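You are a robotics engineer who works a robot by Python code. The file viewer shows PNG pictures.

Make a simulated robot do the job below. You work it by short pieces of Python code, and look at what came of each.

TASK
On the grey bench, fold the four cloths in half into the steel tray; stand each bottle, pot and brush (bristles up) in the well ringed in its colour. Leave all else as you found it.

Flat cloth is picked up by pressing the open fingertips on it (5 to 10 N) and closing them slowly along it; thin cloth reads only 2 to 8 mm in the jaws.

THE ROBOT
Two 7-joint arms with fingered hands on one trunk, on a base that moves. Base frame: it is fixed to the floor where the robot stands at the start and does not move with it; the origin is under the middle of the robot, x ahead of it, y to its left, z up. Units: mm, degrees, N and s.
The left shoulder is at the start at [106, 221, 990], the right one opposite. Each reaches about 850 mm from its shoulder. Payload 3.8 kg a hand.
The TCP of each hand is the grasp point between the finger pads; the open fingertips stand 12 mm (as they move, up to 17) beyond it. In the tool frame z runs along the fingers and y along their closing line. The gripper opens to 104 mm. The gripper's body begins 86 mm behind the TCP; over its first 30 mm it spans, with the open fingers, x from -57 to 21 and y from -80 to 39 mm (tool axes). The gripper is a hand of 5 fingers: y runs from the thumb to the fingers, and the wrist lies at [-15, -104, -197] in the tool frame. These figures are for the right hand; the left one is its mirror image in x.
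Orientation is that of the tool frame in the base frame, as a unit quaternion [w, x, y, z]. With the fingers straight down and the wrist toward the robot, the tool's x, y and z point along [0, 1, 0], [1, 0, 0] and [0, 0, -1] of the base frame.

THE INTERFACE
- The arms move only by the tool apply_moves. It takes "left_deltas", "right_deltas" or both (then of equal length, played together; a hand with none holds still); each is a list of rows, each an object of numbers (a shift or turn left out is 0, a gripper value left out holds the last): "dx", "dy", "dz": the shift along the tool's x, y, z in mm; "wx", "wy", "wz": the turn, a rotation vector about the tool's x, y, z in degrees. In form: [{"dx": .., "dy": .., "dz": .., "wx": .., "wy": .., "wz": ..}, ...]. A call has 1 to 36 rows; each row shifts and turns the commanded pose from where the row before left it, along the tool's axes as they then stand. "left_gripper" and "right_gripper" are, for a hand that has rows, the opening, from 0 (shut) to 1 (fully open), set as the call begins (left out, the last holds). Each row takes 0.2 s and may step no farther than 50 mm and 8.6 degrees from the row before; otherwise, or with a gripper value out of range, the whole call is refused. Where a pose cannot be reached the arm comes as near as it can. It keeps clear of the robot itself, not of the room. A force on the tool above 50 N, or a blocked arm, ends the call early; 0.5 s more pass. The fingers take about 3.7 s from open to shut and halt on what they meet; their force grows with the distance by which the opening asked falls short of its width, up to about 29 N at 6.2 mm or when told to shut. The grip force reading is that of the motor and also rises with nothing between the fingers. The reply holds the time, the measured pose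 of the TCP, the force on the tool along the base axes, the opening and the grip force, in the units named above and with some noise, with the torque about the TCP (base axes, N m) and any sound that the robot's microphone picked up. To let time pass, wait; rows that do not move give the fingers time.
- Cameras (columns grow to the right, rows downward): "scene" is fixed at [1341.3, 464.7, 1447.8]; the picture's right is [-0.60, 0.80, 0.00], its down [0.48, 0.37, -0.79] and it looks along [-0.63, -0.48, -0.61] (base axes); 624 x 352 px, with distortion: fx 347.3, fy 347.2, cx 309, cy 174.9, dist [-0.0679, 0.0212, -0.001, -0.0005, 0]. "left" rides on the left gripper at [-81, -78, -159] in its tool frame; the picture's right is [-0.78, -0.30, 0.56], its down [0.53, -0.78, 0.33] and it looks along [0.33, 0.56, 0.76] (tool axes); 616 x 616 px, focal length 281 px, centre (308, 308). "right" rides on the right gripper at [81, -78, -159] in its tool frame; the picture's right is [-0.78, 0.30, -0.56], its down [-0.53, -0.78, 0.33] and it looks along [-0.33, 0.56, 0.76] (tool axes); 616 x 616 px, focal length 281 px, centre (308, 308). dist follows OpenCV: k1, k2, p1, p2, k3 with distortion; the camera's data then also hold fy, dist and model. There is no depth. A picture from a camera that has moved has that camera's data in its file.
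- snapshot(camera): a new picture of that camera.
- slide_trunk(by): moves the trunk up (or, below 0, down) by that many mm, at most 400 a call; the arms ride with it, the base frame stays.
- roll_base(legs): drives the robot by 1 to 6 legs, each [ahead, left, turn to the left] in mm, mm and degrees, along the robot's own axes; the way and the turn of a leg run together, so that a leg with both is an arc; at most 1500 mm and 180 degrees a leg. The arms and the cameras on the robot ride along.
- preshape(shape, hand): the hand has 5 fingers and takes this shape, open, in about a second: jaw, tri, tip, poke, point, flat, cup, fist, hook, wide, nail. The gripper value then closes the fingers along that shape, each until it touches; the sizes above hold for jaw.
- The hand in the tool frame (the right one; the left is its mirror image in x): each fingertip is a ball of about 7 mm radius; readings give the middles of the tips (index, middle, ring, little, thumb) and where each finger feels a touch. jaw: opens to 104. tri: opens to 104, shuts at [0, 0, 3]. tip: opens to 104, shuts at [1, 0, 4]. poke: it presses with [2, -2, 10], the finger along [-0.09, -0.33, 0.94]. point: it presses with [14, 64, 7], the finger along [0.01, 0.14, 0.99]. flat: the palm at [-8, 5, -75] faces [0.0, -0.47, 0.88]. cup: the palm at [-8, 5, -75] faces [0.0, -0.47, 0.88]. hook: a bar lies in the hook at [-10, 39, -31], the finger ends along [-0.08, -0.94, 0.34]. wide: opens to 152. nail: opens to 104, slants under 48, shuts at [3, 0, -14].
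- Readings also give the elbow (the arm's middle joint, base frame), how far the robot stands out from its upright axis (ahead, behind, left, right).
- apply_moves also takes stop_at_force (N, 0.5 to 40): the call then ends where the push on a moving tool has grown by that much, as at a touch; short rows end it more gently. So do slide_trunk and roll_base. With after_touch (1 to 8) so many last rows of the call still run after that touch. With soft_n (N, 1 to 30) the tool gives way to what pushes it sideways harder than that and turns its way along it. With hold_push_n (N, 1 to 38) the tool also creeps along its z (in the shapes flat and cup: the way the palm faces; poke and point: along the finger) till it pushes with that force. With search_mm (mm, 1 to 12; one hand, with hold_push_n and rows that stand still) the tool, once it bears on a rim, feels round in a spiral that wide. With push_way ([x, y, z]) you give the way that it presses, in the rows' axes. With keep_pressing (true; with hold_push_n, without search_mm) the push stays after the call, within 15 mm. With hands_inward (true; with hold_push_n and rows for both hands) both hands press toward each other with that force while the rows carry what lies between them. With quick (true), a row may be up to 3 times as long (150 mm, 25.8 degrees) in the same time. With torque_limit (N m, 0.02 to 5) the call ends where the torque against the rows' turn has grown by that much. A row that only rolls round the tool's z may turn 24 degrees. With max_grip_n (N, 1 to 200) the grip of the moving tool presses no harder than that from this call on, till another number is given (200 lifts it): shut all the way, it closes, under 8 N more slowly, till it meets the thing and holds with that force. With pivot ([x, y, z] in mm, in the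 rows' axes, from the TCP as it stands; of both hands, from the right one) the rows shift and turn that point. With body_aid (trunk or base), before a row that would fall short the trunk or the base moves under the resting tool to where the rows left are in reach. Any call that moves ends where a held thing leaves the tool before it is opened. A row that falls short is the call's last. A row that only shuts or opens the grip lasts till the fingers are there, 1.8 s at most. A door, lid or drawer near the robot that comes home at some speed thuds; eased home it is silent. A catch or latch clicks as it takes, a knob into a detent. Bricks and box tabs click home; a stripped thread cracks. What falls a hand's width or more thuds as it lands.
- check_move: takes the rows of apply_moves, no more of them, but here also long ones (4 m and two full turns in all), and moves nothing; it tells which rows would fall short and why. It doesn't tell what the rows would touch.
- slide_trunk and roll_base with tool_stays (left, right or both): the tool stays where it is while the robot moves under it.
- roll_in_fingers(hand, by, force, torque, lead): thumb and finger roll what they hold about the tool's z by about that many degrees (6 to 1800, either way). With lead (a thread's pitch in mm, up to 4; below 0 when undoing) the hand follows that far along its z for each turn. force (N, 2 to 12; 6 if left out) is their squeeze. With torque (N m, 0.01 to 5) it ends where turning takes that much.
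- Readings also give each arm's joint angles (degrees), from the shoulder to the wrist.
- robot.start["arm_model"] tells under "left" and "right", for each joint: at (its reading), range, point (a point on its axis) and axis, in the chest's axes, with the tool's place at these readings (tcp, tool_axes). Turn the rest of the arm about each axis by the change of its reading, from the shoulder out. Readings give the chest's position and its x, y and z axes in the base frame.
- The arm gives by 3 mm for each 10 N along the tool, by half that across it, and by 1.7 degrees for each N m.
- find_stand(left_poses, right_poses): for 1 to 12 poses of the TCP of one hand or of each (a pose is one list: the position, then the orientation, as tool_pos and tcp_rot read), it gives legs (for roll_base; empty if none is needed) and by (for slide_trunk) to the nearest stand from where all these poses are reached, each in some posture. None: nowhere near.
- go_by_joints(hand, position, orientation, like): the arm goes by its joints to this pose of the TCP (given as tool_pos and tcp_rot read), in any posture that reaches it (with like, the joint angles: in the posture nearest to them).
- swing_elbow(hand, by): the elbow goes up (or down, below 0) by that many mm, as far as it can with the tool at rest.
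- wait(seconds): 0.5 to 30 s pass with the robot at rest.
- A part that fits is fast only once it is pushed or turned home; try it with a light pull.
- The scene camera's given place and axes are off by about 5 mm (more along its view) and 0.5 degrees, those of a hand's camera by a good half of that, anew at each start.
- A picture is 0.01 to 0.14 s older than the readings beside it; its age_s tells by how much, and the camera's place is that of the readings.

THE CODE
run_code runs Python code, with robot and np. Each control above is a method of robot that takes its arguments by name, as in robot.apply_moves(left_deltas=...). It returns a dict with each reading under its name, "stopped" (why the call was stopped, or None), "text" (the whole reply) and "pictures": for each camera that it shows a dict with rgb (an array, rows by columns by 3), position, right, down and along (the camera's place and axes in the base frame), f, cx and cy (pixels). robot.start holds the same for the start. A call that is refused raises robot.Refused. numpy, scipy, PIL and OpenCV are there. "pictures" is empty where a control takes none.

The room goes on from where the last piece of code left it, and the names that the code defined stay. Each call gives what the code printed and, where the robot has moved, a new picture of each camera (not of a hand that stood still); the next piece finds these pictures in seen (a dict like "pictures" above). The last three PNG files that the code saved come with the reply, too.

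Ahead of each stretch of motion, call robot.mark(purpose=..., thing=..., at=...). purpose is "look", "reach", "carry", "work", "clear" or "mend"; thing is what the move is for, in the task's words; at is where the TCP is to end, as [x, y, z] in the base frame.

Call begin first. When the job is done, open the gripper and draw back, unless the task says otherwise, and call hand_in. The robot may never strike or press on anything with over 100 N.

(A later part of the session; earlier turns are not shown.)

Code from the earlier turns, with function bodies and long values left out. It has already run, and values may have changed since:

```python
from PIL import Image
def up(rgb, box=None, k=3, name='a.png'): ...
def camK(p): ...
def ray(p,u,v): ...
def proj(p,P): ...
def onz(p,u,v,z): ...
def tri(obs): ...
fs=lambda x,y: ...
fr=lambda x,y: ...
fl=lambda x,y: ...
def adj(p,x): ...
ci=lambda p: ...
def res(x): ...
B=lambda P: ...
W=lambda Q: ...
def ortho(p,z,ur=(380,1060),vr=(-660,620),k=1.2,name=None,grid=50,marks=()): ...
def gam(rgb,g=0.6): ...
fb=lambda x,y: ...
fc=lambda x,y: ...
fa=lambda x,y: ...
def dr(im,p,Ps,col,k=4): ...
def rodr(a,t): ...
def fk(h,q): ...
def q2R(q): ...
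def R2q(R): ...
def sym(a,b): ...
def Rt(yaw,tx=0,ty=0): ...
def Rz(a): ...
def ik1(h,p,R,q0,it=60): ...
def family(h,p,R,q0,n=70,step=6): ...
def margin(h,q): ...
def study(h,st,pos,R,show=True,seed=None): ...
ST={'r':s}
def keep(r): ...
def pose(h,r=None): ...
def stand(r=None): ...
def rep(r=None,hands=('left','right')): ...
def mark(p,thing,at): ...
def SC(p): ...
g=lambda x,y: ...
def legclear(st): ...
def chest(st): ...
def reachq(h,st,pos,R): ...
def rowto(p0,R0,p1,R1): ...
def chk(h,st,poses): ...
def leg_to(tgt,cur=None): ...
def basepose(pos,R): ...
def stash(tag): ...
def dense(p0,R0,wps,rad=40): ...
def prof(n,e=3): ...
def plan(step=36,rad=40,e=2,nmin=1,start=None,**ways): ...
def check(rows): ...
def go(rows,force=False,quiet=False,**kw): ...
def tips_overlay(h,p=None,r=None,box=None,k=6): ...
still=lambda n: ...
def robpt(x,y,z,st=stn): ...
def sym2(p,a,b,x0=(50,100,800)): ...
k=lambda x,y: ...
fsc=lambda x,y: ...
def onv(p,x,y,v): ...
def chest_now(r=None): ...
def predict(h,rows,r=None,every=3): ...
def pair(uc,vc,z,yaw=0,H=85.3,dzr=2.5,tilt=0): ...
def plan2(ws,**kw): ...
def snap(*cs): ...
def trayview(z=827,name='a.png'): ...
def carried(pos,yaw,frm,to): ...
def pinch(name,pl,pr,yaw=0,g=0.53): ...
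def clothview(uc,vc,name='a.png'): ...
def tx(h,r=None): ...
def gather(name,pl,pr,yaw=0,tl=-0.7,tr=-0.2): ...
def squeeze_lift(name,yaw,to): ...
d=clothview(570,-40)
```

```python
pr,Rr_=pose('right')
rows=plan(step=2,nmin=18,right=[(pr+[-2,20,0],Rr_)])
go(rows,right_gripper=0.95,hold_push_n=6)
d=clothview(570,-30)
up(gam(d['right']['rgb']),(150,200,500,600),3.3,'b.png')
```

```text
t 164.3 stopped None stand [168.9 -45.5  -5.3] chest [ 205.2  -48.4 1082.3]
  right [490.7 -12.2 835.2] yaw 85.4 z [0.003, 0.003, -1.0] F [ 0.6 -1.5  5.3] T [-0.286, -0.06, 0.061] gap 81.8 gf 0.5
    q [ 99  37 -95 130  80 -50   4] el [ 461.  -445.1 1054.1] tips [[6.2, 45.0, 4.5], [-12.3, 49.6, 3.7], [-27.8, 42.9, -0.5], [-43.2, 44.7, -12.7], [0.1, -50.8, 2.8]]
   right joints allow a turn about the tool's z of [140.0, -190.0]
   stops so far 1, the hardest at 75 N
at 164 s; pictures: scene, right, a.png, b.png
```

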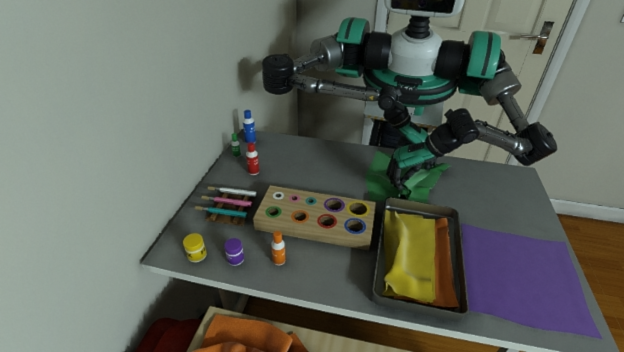

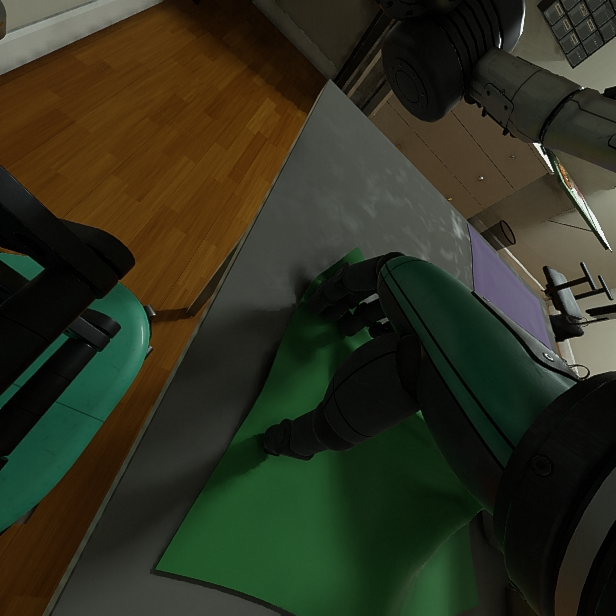

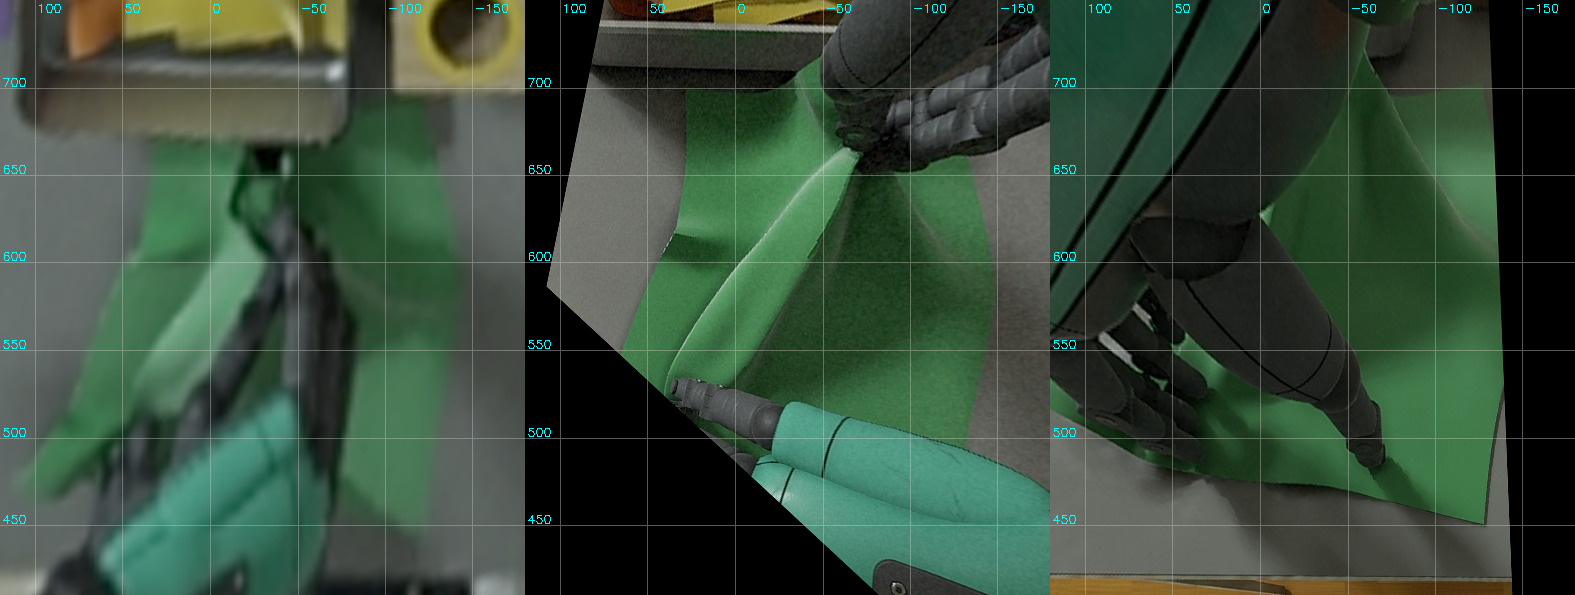

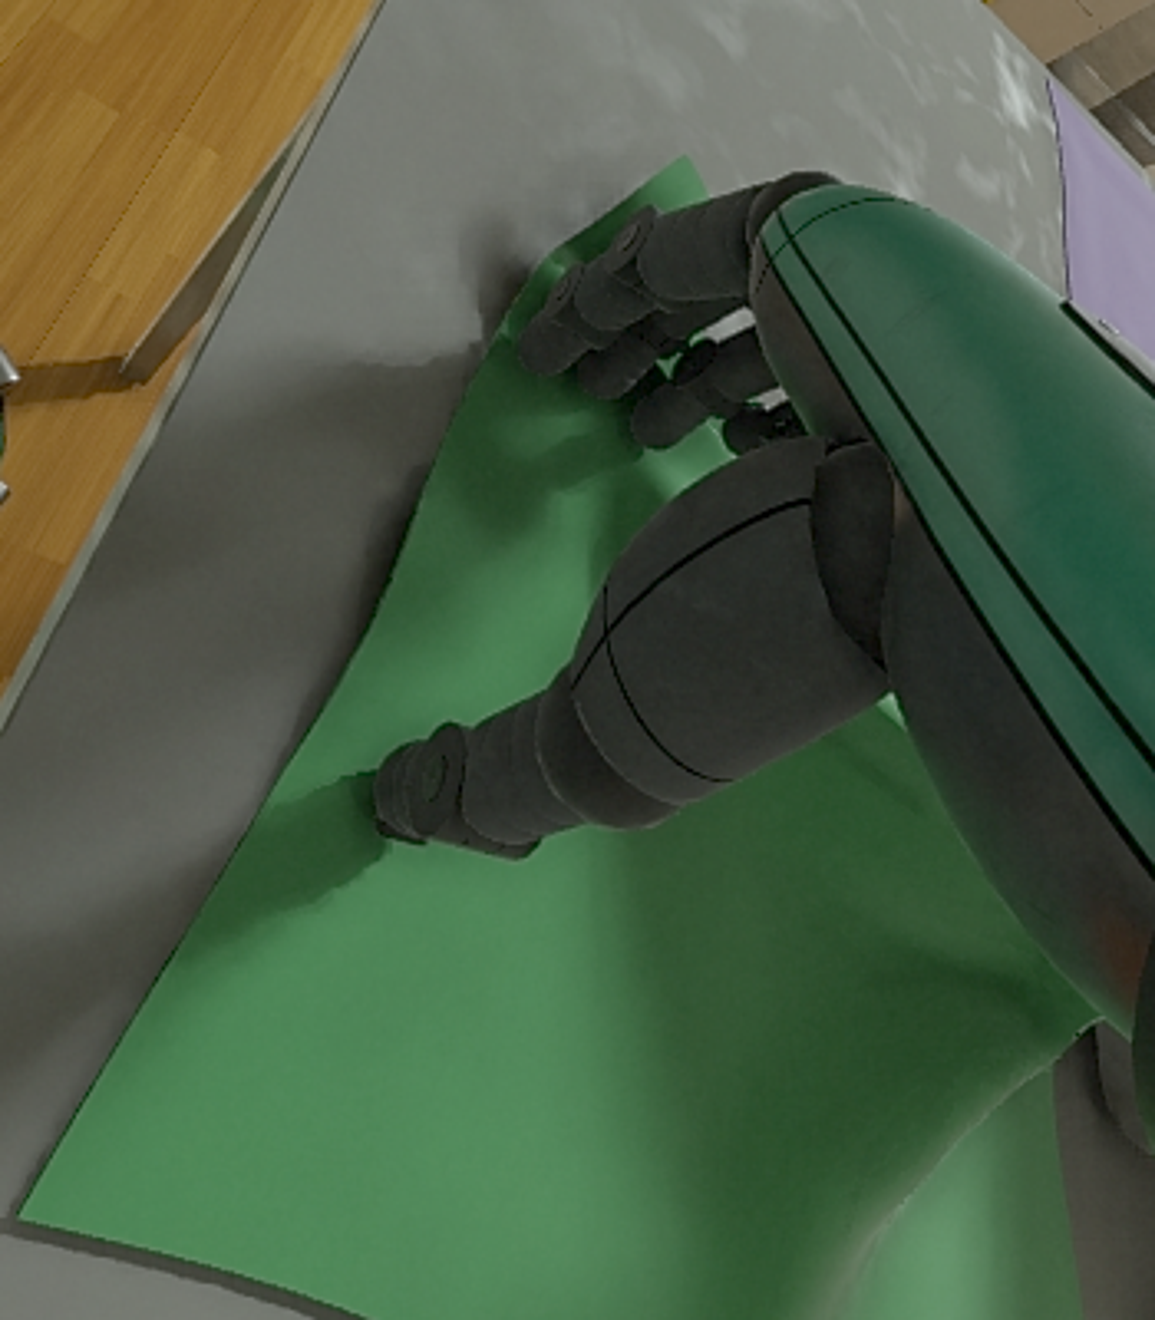

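```python
mark('reach','green cloth',(508,-13,835))
go(plan(step=5,nmin=7,rad=5,right=[((492,-12,850),Rt(83)),((506,-13,849),Rt(78)),((507,-13,841),Rt(78))]),quiet=True,right_gripper=0.53)
d=clothview(570,-30,'c.png')
r=keep(robot.apply_moves(right_deltas=still(6),hold_push_n=7)); rep(hands=['right'])
w=float(np.clip((tx('right')+0.0)*4,-0.6,0.6)); print(w)
mark('work','green cloth',(508,-13,835))
r=keep(robot.apply_moves(right_deltas=[{'wx':w}]+still(6),right_gripper=0.22,hold_push_n=7)); rep()
d=clothview(570,-30)
up(gam(d['right']['rgb']),(200,250,400,450),6,'b.png')
```

```text
t 165.9 stopped stopped in row 7 (right hand): the held thing left the tool; the commanded pose is now the measured one stand [168.9 -45.5  -5.3] chest [ 205.6  -48.1 1082.2]
  right [497.  -12.4 846.9] yaw 81.2 z [-0.004, -0.005, -1.0] F [0.1 0.2 0.1] T [-0.003, 0.01, 0.01] gap 41.8 gf 0.0
    q [100  36 -93 131  79 -52  10] el [ 461.4 -444.2 1059.9] tips [[5.9, 31.2, 3.8], [-11.6, 32.2, 4.2], [-26.9, 29.5, 1.1], [-43.1, 31.9, -12.1], [-0.5, -30.7, 2.8]]
   right joints allow a turn about the tool's z of [140.0, -190.0]
   stops so far 1, the hardest at 75 N
   stopped in row 7 (right hand) the held thing left the tool; the commanded pose is now the measured one
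t 167.8 stopped None stand [168.9 -45.5  -5.3] chest [ 205.3  -48.2 1082.3]
  right [497.4 -12.6 835.4] yaw 81.2 z [-0.001, -0.002, -1.0] F [ 0.1 -0.7  6.6] T [-0.047, 0.018, 0.02] gap 54.8 gf 0.0
    q [ 99  36 -94 130  77 -50  10] el [ 461.5 -444.2 1054.2] tips [[5.7, 34.6, 3.5], [-10.8, 33.6, 2.5], [-28.2, 34.9, 1.8], [-42.6, 36.8, -11.7], [0.9, -36.1, 3.3]]
   left_mean force [-0.15, -0.17, 0.29]
   right_mean force [-0.05, 0.02, 2.4]
   right joints allow a turn about the tool's z of [140.0, -190.0]
   stops so far 1, the hardest at 75 N
-0.18614508648671352
t 169.7 stopped None stand [168.9 -45.5  -5.3] chest [ 205.2  -47.8 1082.4]
  left [646.7 -47.  867.7] yaw -94.4 z [-0.001, -0.004, -1.0] F [-0.1 -0.2  0.6] T [0.091, 0.012, 0.02] gap 0.9 gf 29.2
    q [ 66  36 -47 106  86 -84 -32] el [488.4 301.2 939.1] tips [[-5.3, 7.3, 4.2], [11.3, 10.2, 3.8], [27.9, 1.6, 0.3], [43.1, 4.4, -11.7], [2.8, 1.1, -1.3]]
  right [497.3 -10.8 834.2] yaw 81.2 z [0.002, 0.006, -1.0] F [1.1 2.6 9.3] T [-0.074, 0.042, 0.01] gap 12.5 gf 2.9
    q [ 99  37 -94 130  77 -50  10] el [ 459.9 -444.7 1051.8] tips [[6.4, 11.4, 3.1], [-11.2, 10.1, 2.9], [-28.8, 8.5, -0.6], [-41.6, 9.8, -12.9], [0.9, -9.5, 0.5]]
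   left_mean force [-0.07, -0.2, 0.37]
   right_mean force [-0.1, 0.69, 6.17]
   right joints allow a turn about the tool's z of [140.0, -190.0]
   stops so far 1, the hardest at 75 N
at 170 s; pictures: scene, right, c.png, a.png, b.png
```

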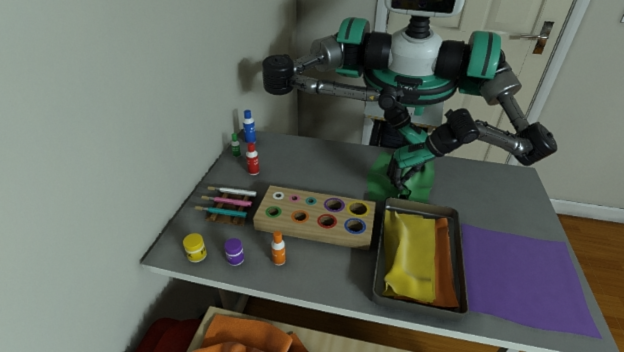

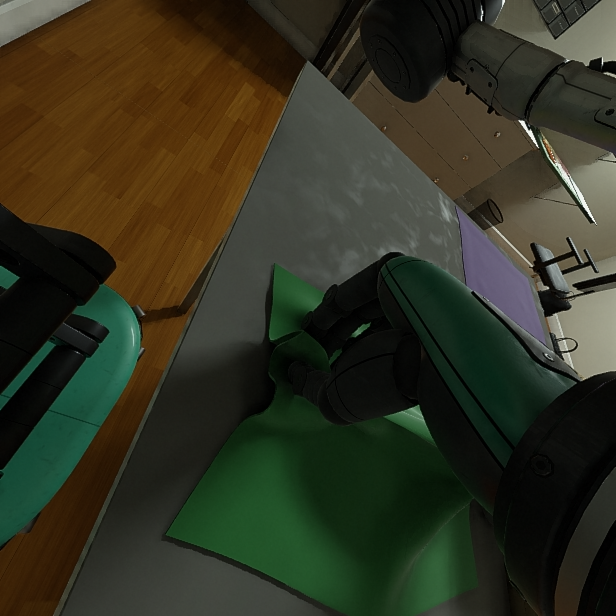

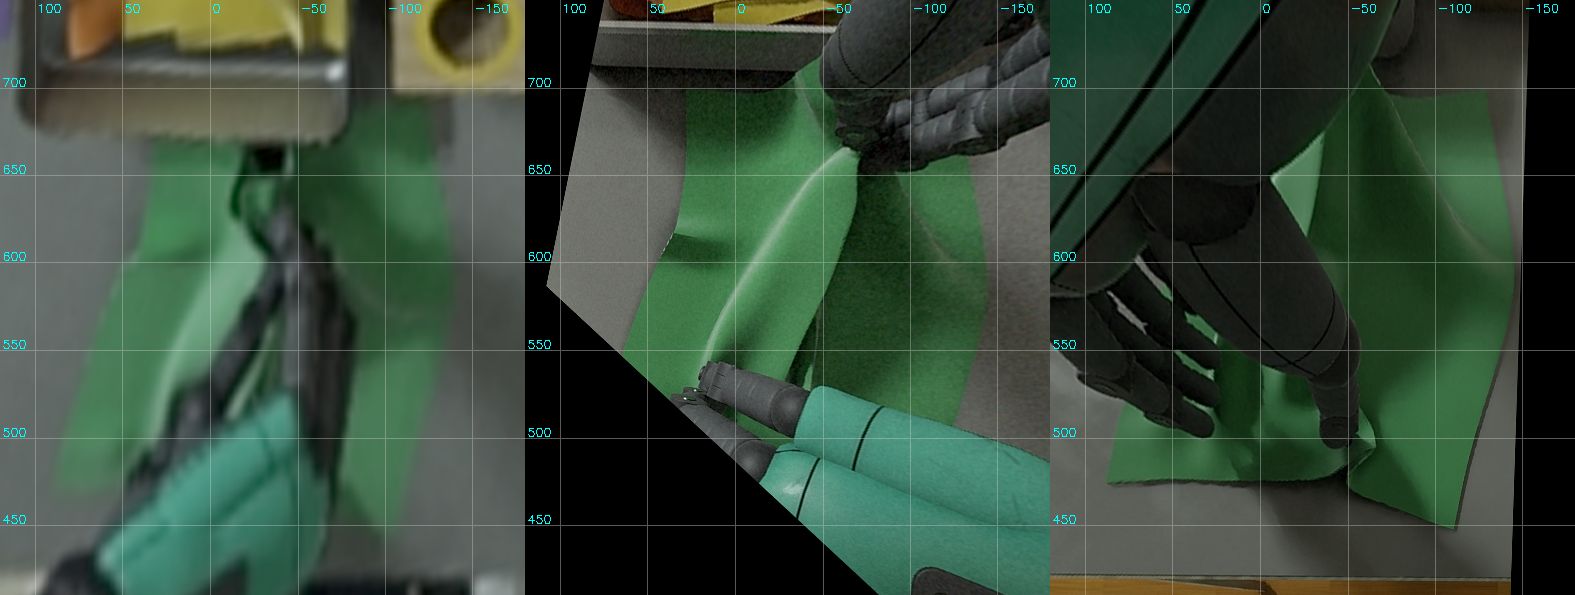

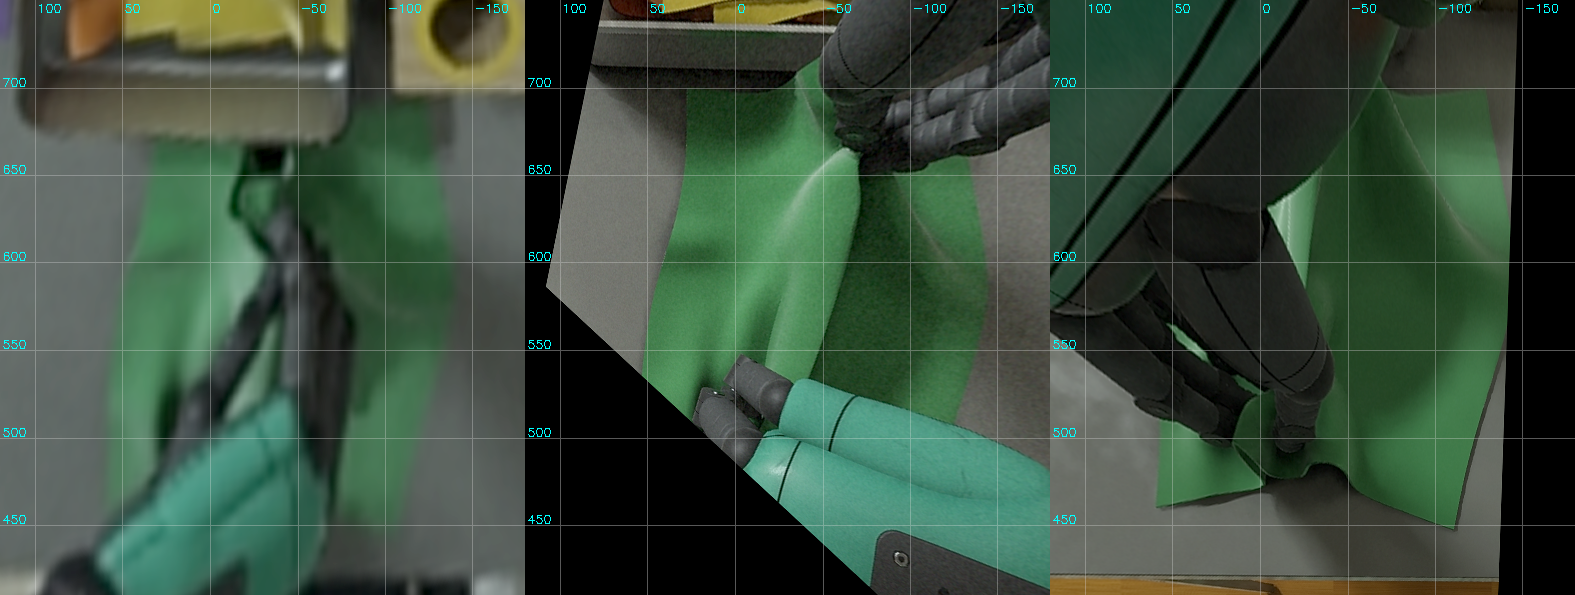

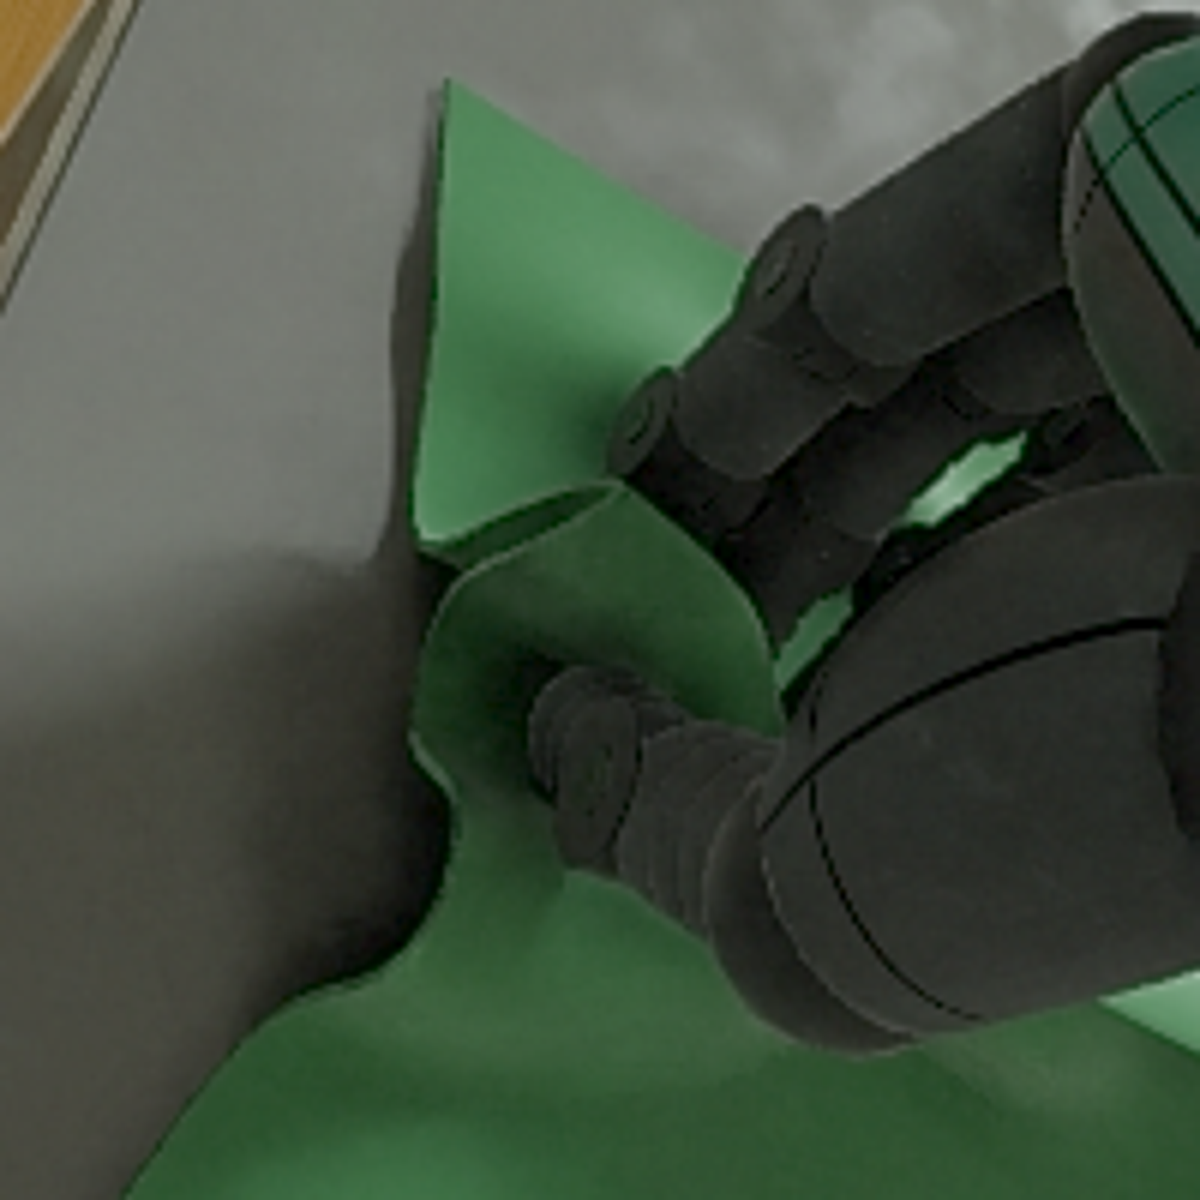

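```python
mark('mend','green cloth',(495,5,835))
pr,Rr_=pose('right')
rows=plan(step=1.6,nmin=17,right=[(pr+[0,14,0],Rr_)])
go(rows,right_gripper=1.0,hold_push_n=6,quiet=True)
pr,Rr_=pose('right')
go(plan(step=10,right=[(pr+[0,0,24],Rr_)]))
d=clothview(570,-20)
up(gam(d['right']['rgb']),(150,200,500,600),3.3,'b.png')
```

```text
t 175.7 stopped None stand [168.9 -45.5  -5.3] chest [ 205.7  -48.5 1082.3]
  right [497.9   1.2 856.2] yaw 81.0 z [-0.002, 0.001, -1.0] F [-0.1  0.1 -0.1] T [-0.01, -0.003, 0.02] gap 101.8 gf 0.1
    q [100  34 -91 129  79 -53  12] el [ 470.  -432.5 1060. ] tips [[5.6, 58.1, 3.0], [-11.4, 60.3, 3.9], [-26.9, 58.7, -0.1], [-42.9, 58.1, -20.2], [-0.2, -59.0, 1.5]]
   right joints allow a turn about the tool's z of [140.0, -90.0]
   stops so far 1, the hardest at 75 N
at 176 s; pictures: scene, right, a.png, b.png
```

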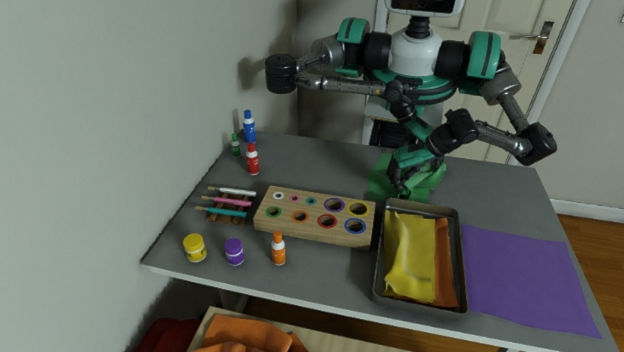

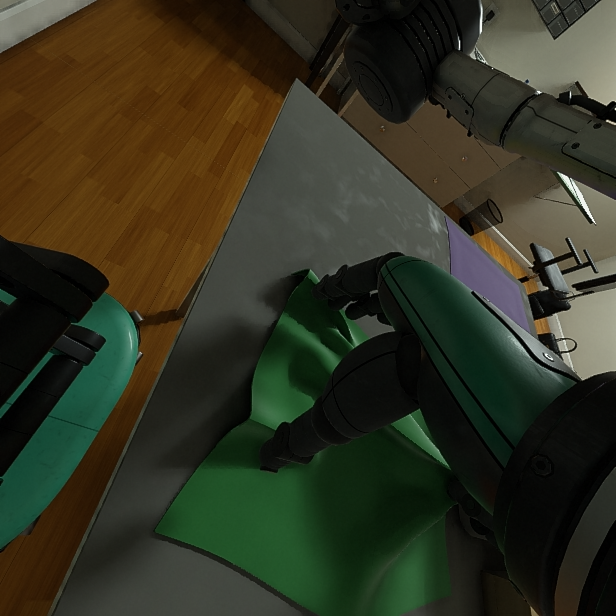

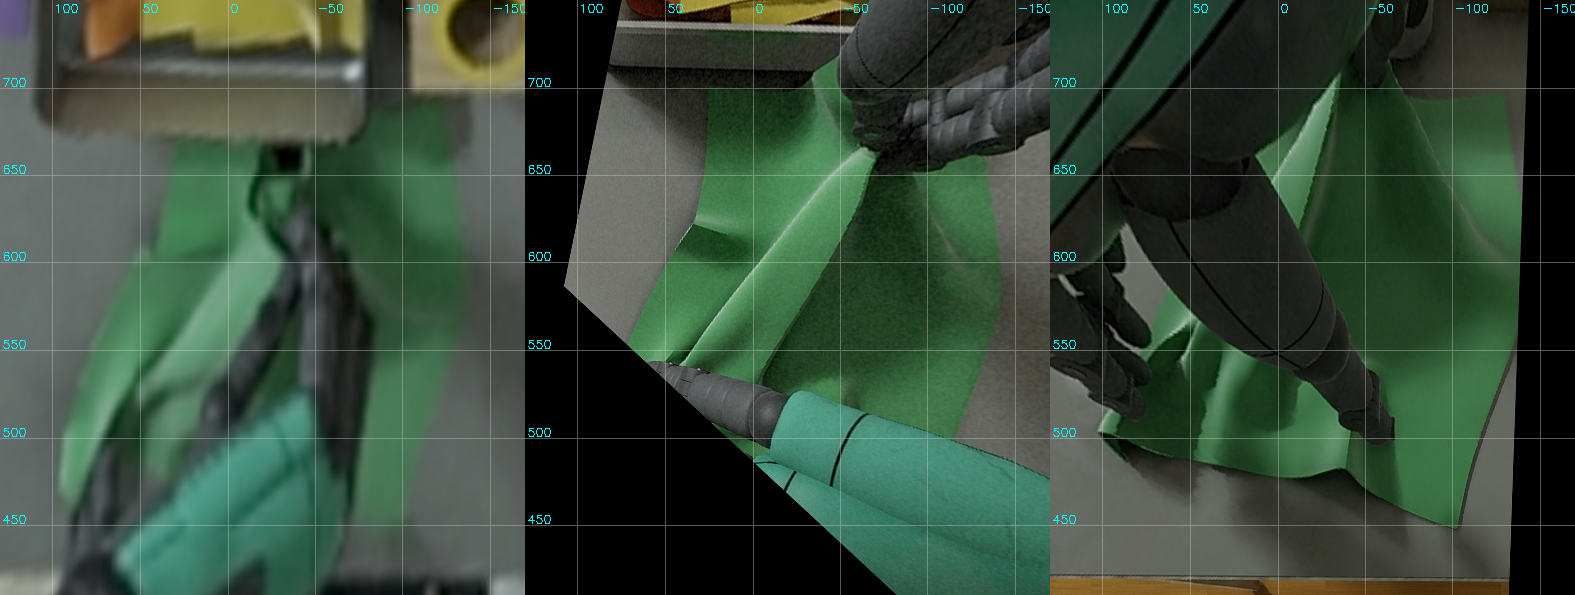

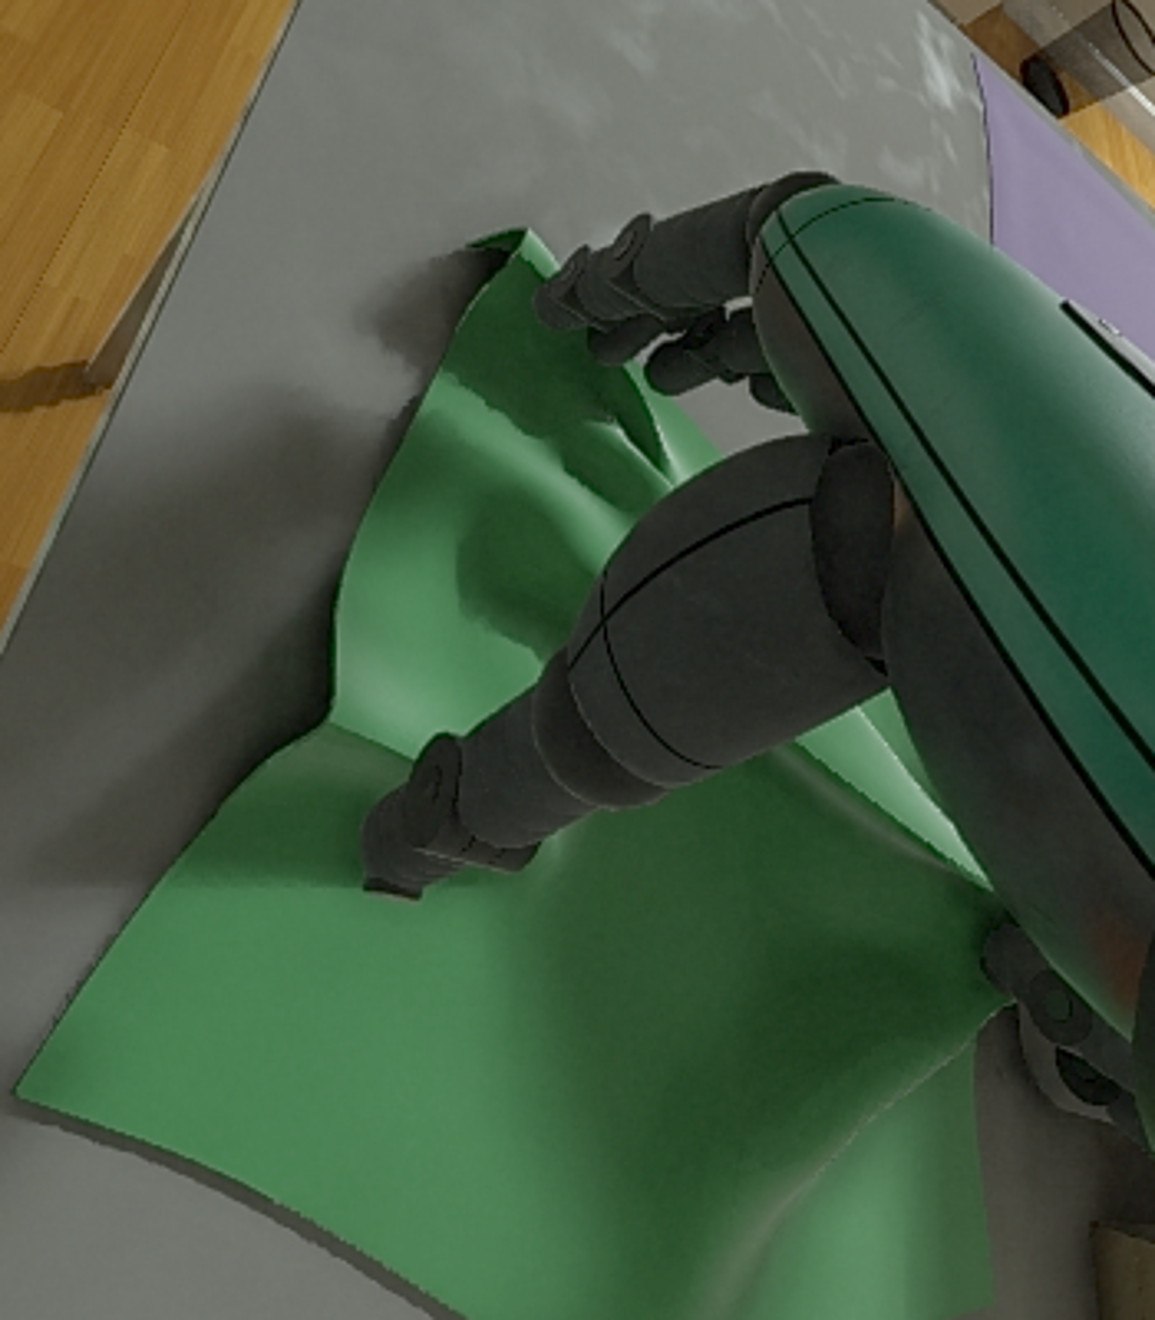

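```python
import inspect
rep()
d=clothview(560,-10)
Image.fromarray(np.hstack([gam(d['left']['rgb']),gam(d['right']['rgb'])])).save('b.png')
up(d['scene']['rgb'],None,2.5,'c.png')
```

```text
t 175.7 stopped None stand [168.9 -45.5  -5.3] chest [ 205.7  -48.5 1082.3]
  left [646.9 -47.5 867.6] yaw -94.4 z [-0.001, -0.004, -1.0] F [ 0.1 -0.1  0.3] T [0.067, -0.008, 0.02] gap 0.9 gf 29.2
    q [ 66  36 -47 106  86 -84 -32] el [489.3 300.8 938.9] tips [[-5.3, 7.3, 4.2], [11.3, 10.2, 3.8], [27.9, 1.6, 0.3], [43.1, 4.4, -11.7], [2.8, 1.1, -1.3]]
  right [497.9   1.2 856.2] yaw 81.0 z [-0.002, 0.001, -1.0] F [-0.1  0.1 -0.1] T [-0.01, -0.003, 0.02] gap 101.8 gf 0.1
    q [100  34 -91 129  79 -53  12] el [ 470.  -432.5 1060. ] tips [[5.6, 58.1, 3.0], [-11.4, 60.3, 3.9], [-26.9, 58.7, -0.1], [-42.9, 58.1, -20.2], [-0.2, -59.0, 1.5]]
   right joints allow a turn about the tool's z of [140.0, -90.0]
   stops so far 1, the hardest at 75 N
at 176 s; pictures: a.png, b.png, c.png
```

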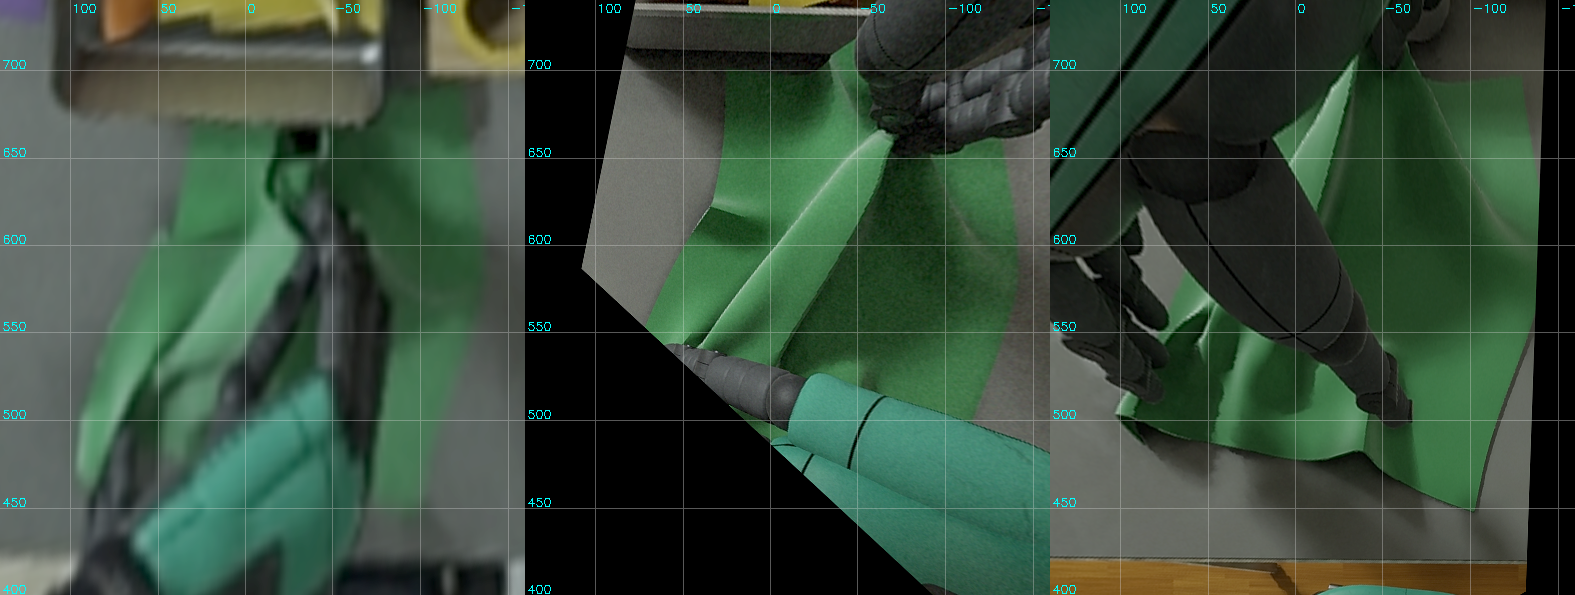

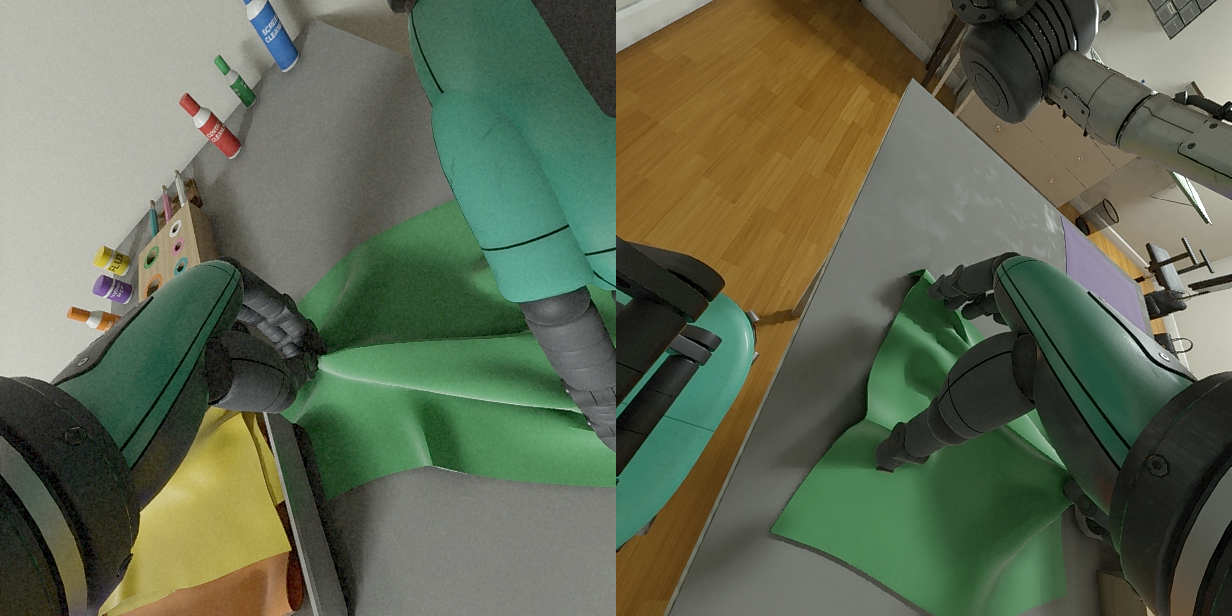

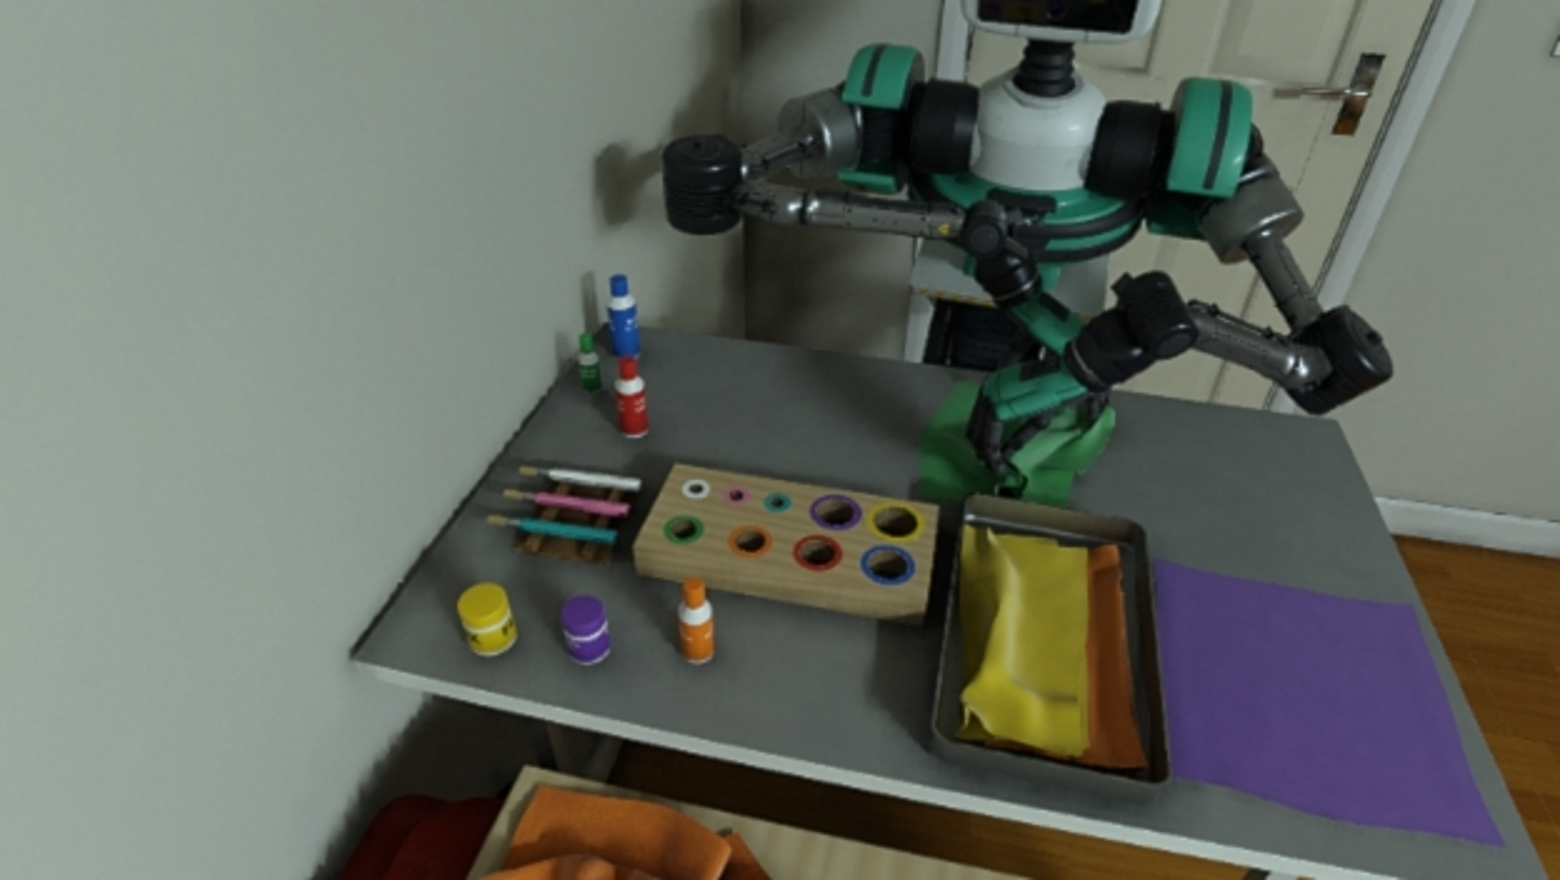

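```python
mark('mend','green cloth',(507,4,841))
r1=plan(step=3,nmin=8,right=[((505,3.5,857),Rt(75,-0.2))])
r2=plan(step=8,nmin=3,start={'right':(np.array((505,3.5,857.)),Rt(75,-0.2))},right=[((507,4,842),Rt(74,-0.2))])
rows={'right_deltas':r1['right_deltas']+r2['right_deltas']}
print(len(rows['right_deltas']))
go(rows,right_gripper=0.49)
d=snap()
ims=[ortho(d['right'],825,ur=(420,640),vr=(-130,130),k=3.5),ortho(d['left'],825,ur=(420,640),vr=(-130,130),k=3.5)]
Image.fromarray(gam(np.hstack(ims),0.7)).save('a.png')
up(gam(d['right']['rgb']),(140,220,500,580),3,'b.png')
```

```text
15
t 179.1 stopped None stand [168.9 -45.5  -5.3] chest [ 205.7  -48.4 1082.3]
  right [506.4   4.1 841.8] yaw 74.1 z [-0.006, 0.002, -1.0] F [ 0.1 -0.1 -0.1] T [-0.021, 0.007, -0.0] gap 50.5 gf 0.0
    q [ 99  33 -93 129  71 -53  22] el [ 471.6 -429.1 1052.1] tips [[6.0, 31.6, 3.6], [-11.2, 32.7, 4.1], [-27.0, 34.1, -0.2], [-42.7, 35.0, -11.5], [-0.8, -32.8, 2.3]]
   right joints allow a turn about the tool's z of [140.0, -80.0]
   stops so far 1, the hardest at 75 N
at 179 s; pictures: scene, right, a.png, b.png
```

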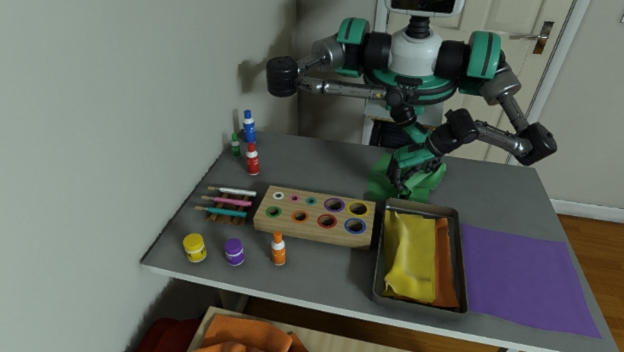

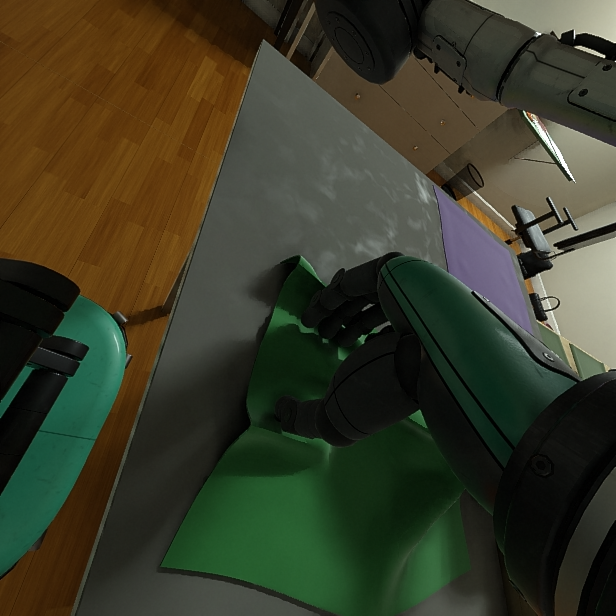

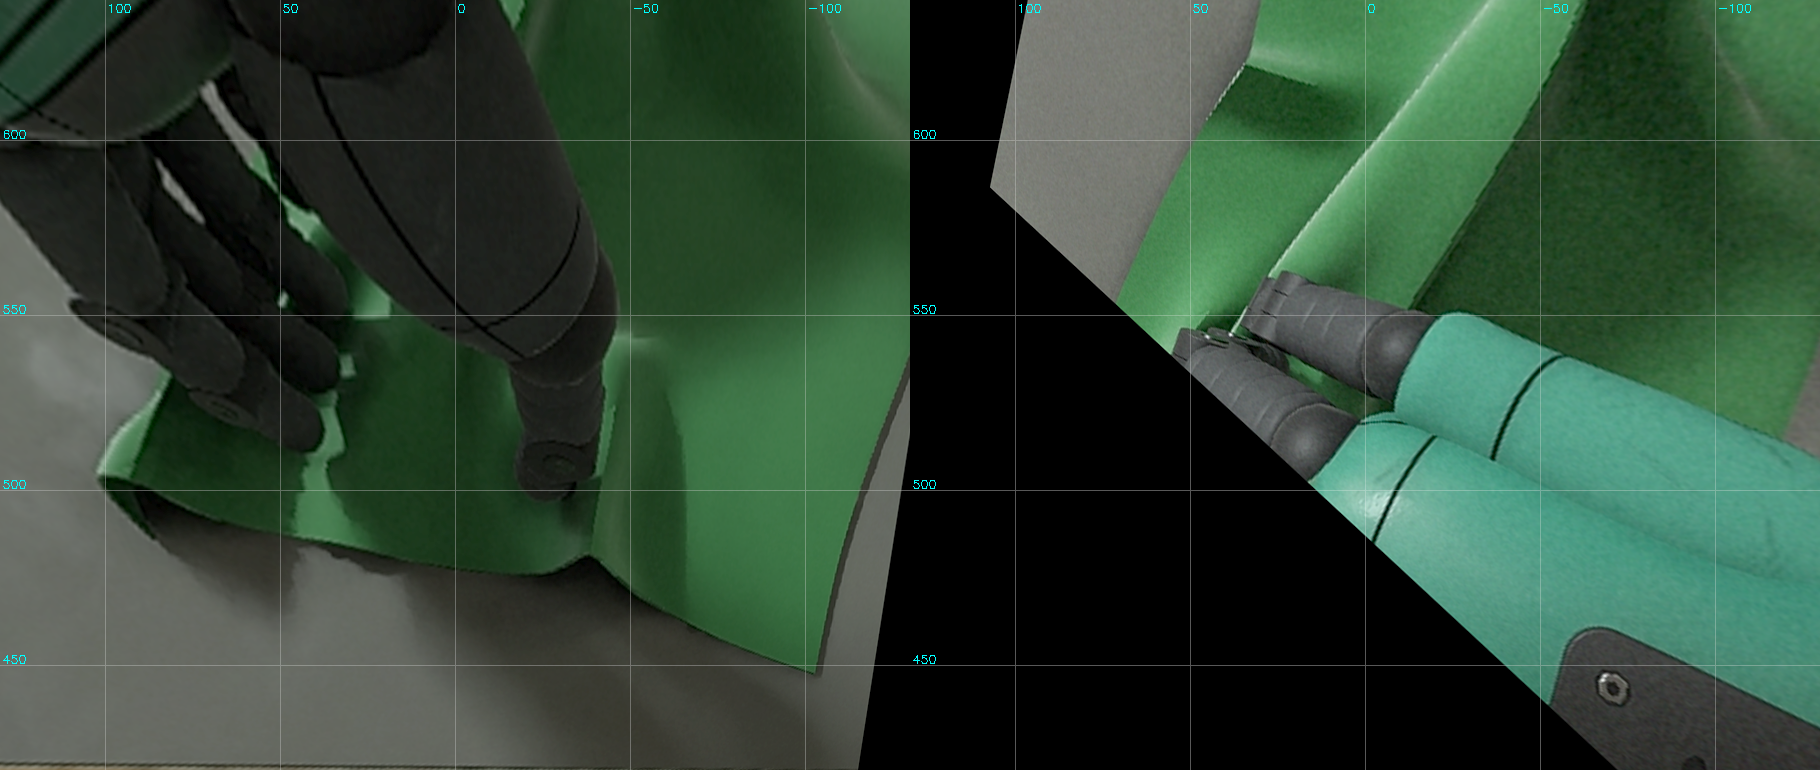

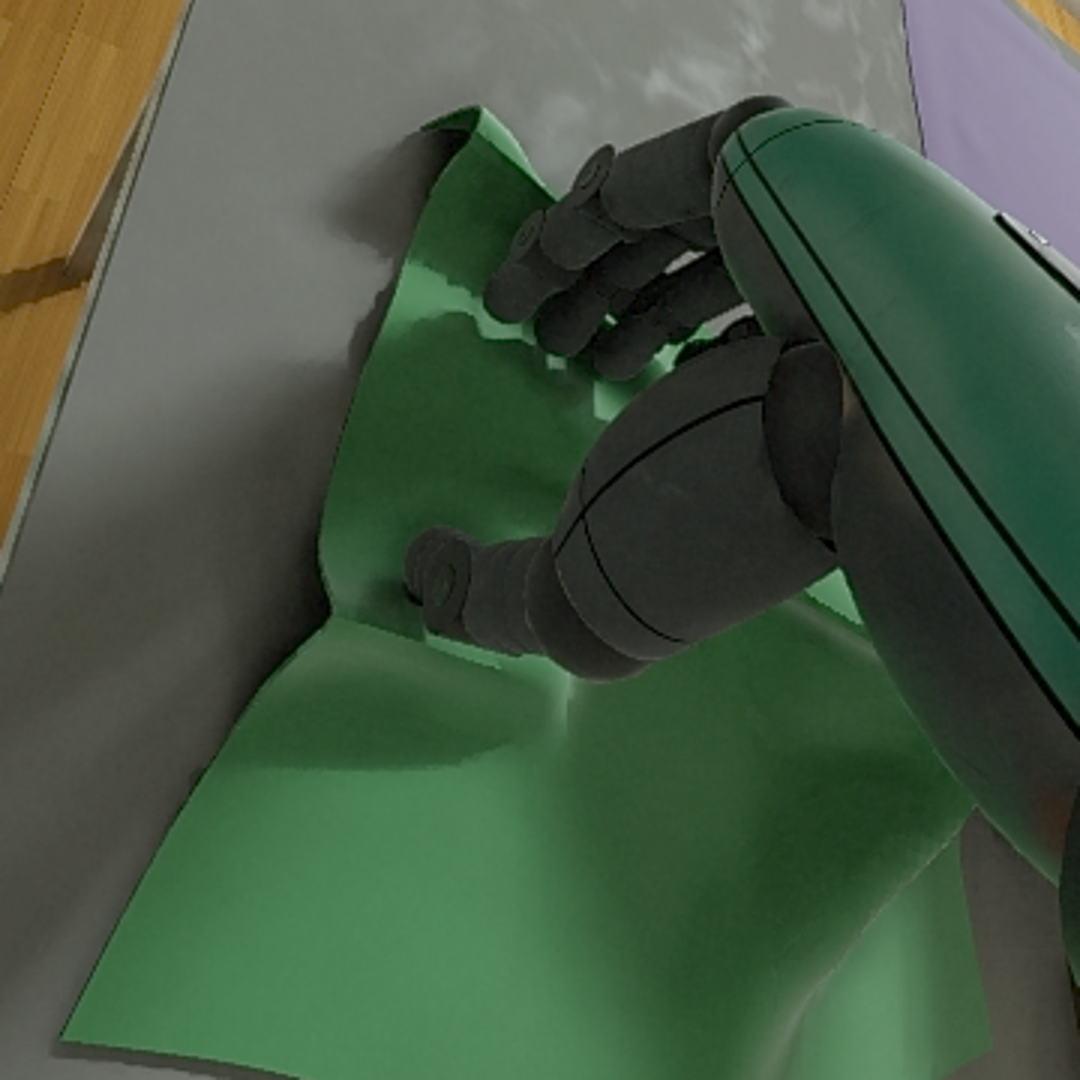

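```python
mark('work','green cloth',(507,4,835))
r=keep(robot.apply_moves(right_deltas=still(7),hold_push_n=7)); rep(hands=['right'])
if r['right_ft_force'][2]>4.5:
    w=float(np.clip((tx('right')+0.02)*3,-0.6,0.6)); print(w)
    if abs(w)>0.2:
        r=keep(robot.apply_moves(right_deltas=[{'wx':w}]+still(1),hold_push_n=7)); print(tx('right'))
    r=keep(robot.apply_moves(right_deltas=still(6),right_gripper=0.24,hold_push_n=7)); rep(hands=['right'])
d=snap()
ims=[ortho(d['right'],825,ur=(420,640),vr=(-130,130),k=3.5),ortho(d['left'],825,ur=(420,640),vr=(-130,130),k=3.5)]
Image.fromarray(gam(np.hstack(ims),0.7)).save('a.png')
up(gam(d['right']['rgb']),(140,220,500,580),3,'b.png')
Image.fromarray(tips_overlay('right',d['right'])).save('c.png')
```

```text
t 181.0 stopped None stand [168.9 -45.5  -5.3] chest [ 205.2  -48.6 1082.3]
  right [506.4   4.5 835.3] yaw 74.1 z [-0.001, 0.003, -1.0] F [-0.5 -1.   7.3] T [0.054, -0.023, 0.02] gap 51.0 gf 0.1
    q [ 98  33 -94 129  70 -53  22] el [ 470.7 -428.5 1048.2] tips [[6.0, 31.6, 3.6], [-11.1, 32.0, 3.5], [-27.9, 32.8, -0.1], [-42.7, 35.0, -11.5], [-0.8, -33.7, 3.0]]
   left_mean force [-0.02, -0.09, 0.23]
   right_mean force [0.08, -0.49, 4.62]
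   right joints allow a turn about the tool's z of [140.0, -80.0]
   stops so far 1, the hardest at 75 N
0.22126386741326773
-0.07508359162252316
t 184.6 stopped None stand [168.9 -45.5  -5.3] chest [ 205.5  -48.3 1082.3]
  right [507.2   5.5 834.8] yaw 74.1 z [0.005, 0.002, -1.0] F [1.4 1.4 8. ] T [-0.054, 0.022, 0.02] gap 12.8 gf 1.0
    q [ 98  33 -94 129  69 -53  22] el [ 471.  -427.8 1048.1] tips [[5.9, 12.2, 2.9], [-11.5, 10.9, 3.0], [-27.5, 6.9, 1.5], [-42.7, 9.2, -12.0], [0.9, -10.6, 1.6]]
   left_mean force [0.03, -0.23, 0.27]
   right_mean force [0.57, 1.96, 7.72]
   right joints allow a turn about the tool's z of [140.0, -80.0]
   stops so far 1, the hardest at 75 N
at 185 s; pictures: scene, right, a.png, b.png, c.png
```

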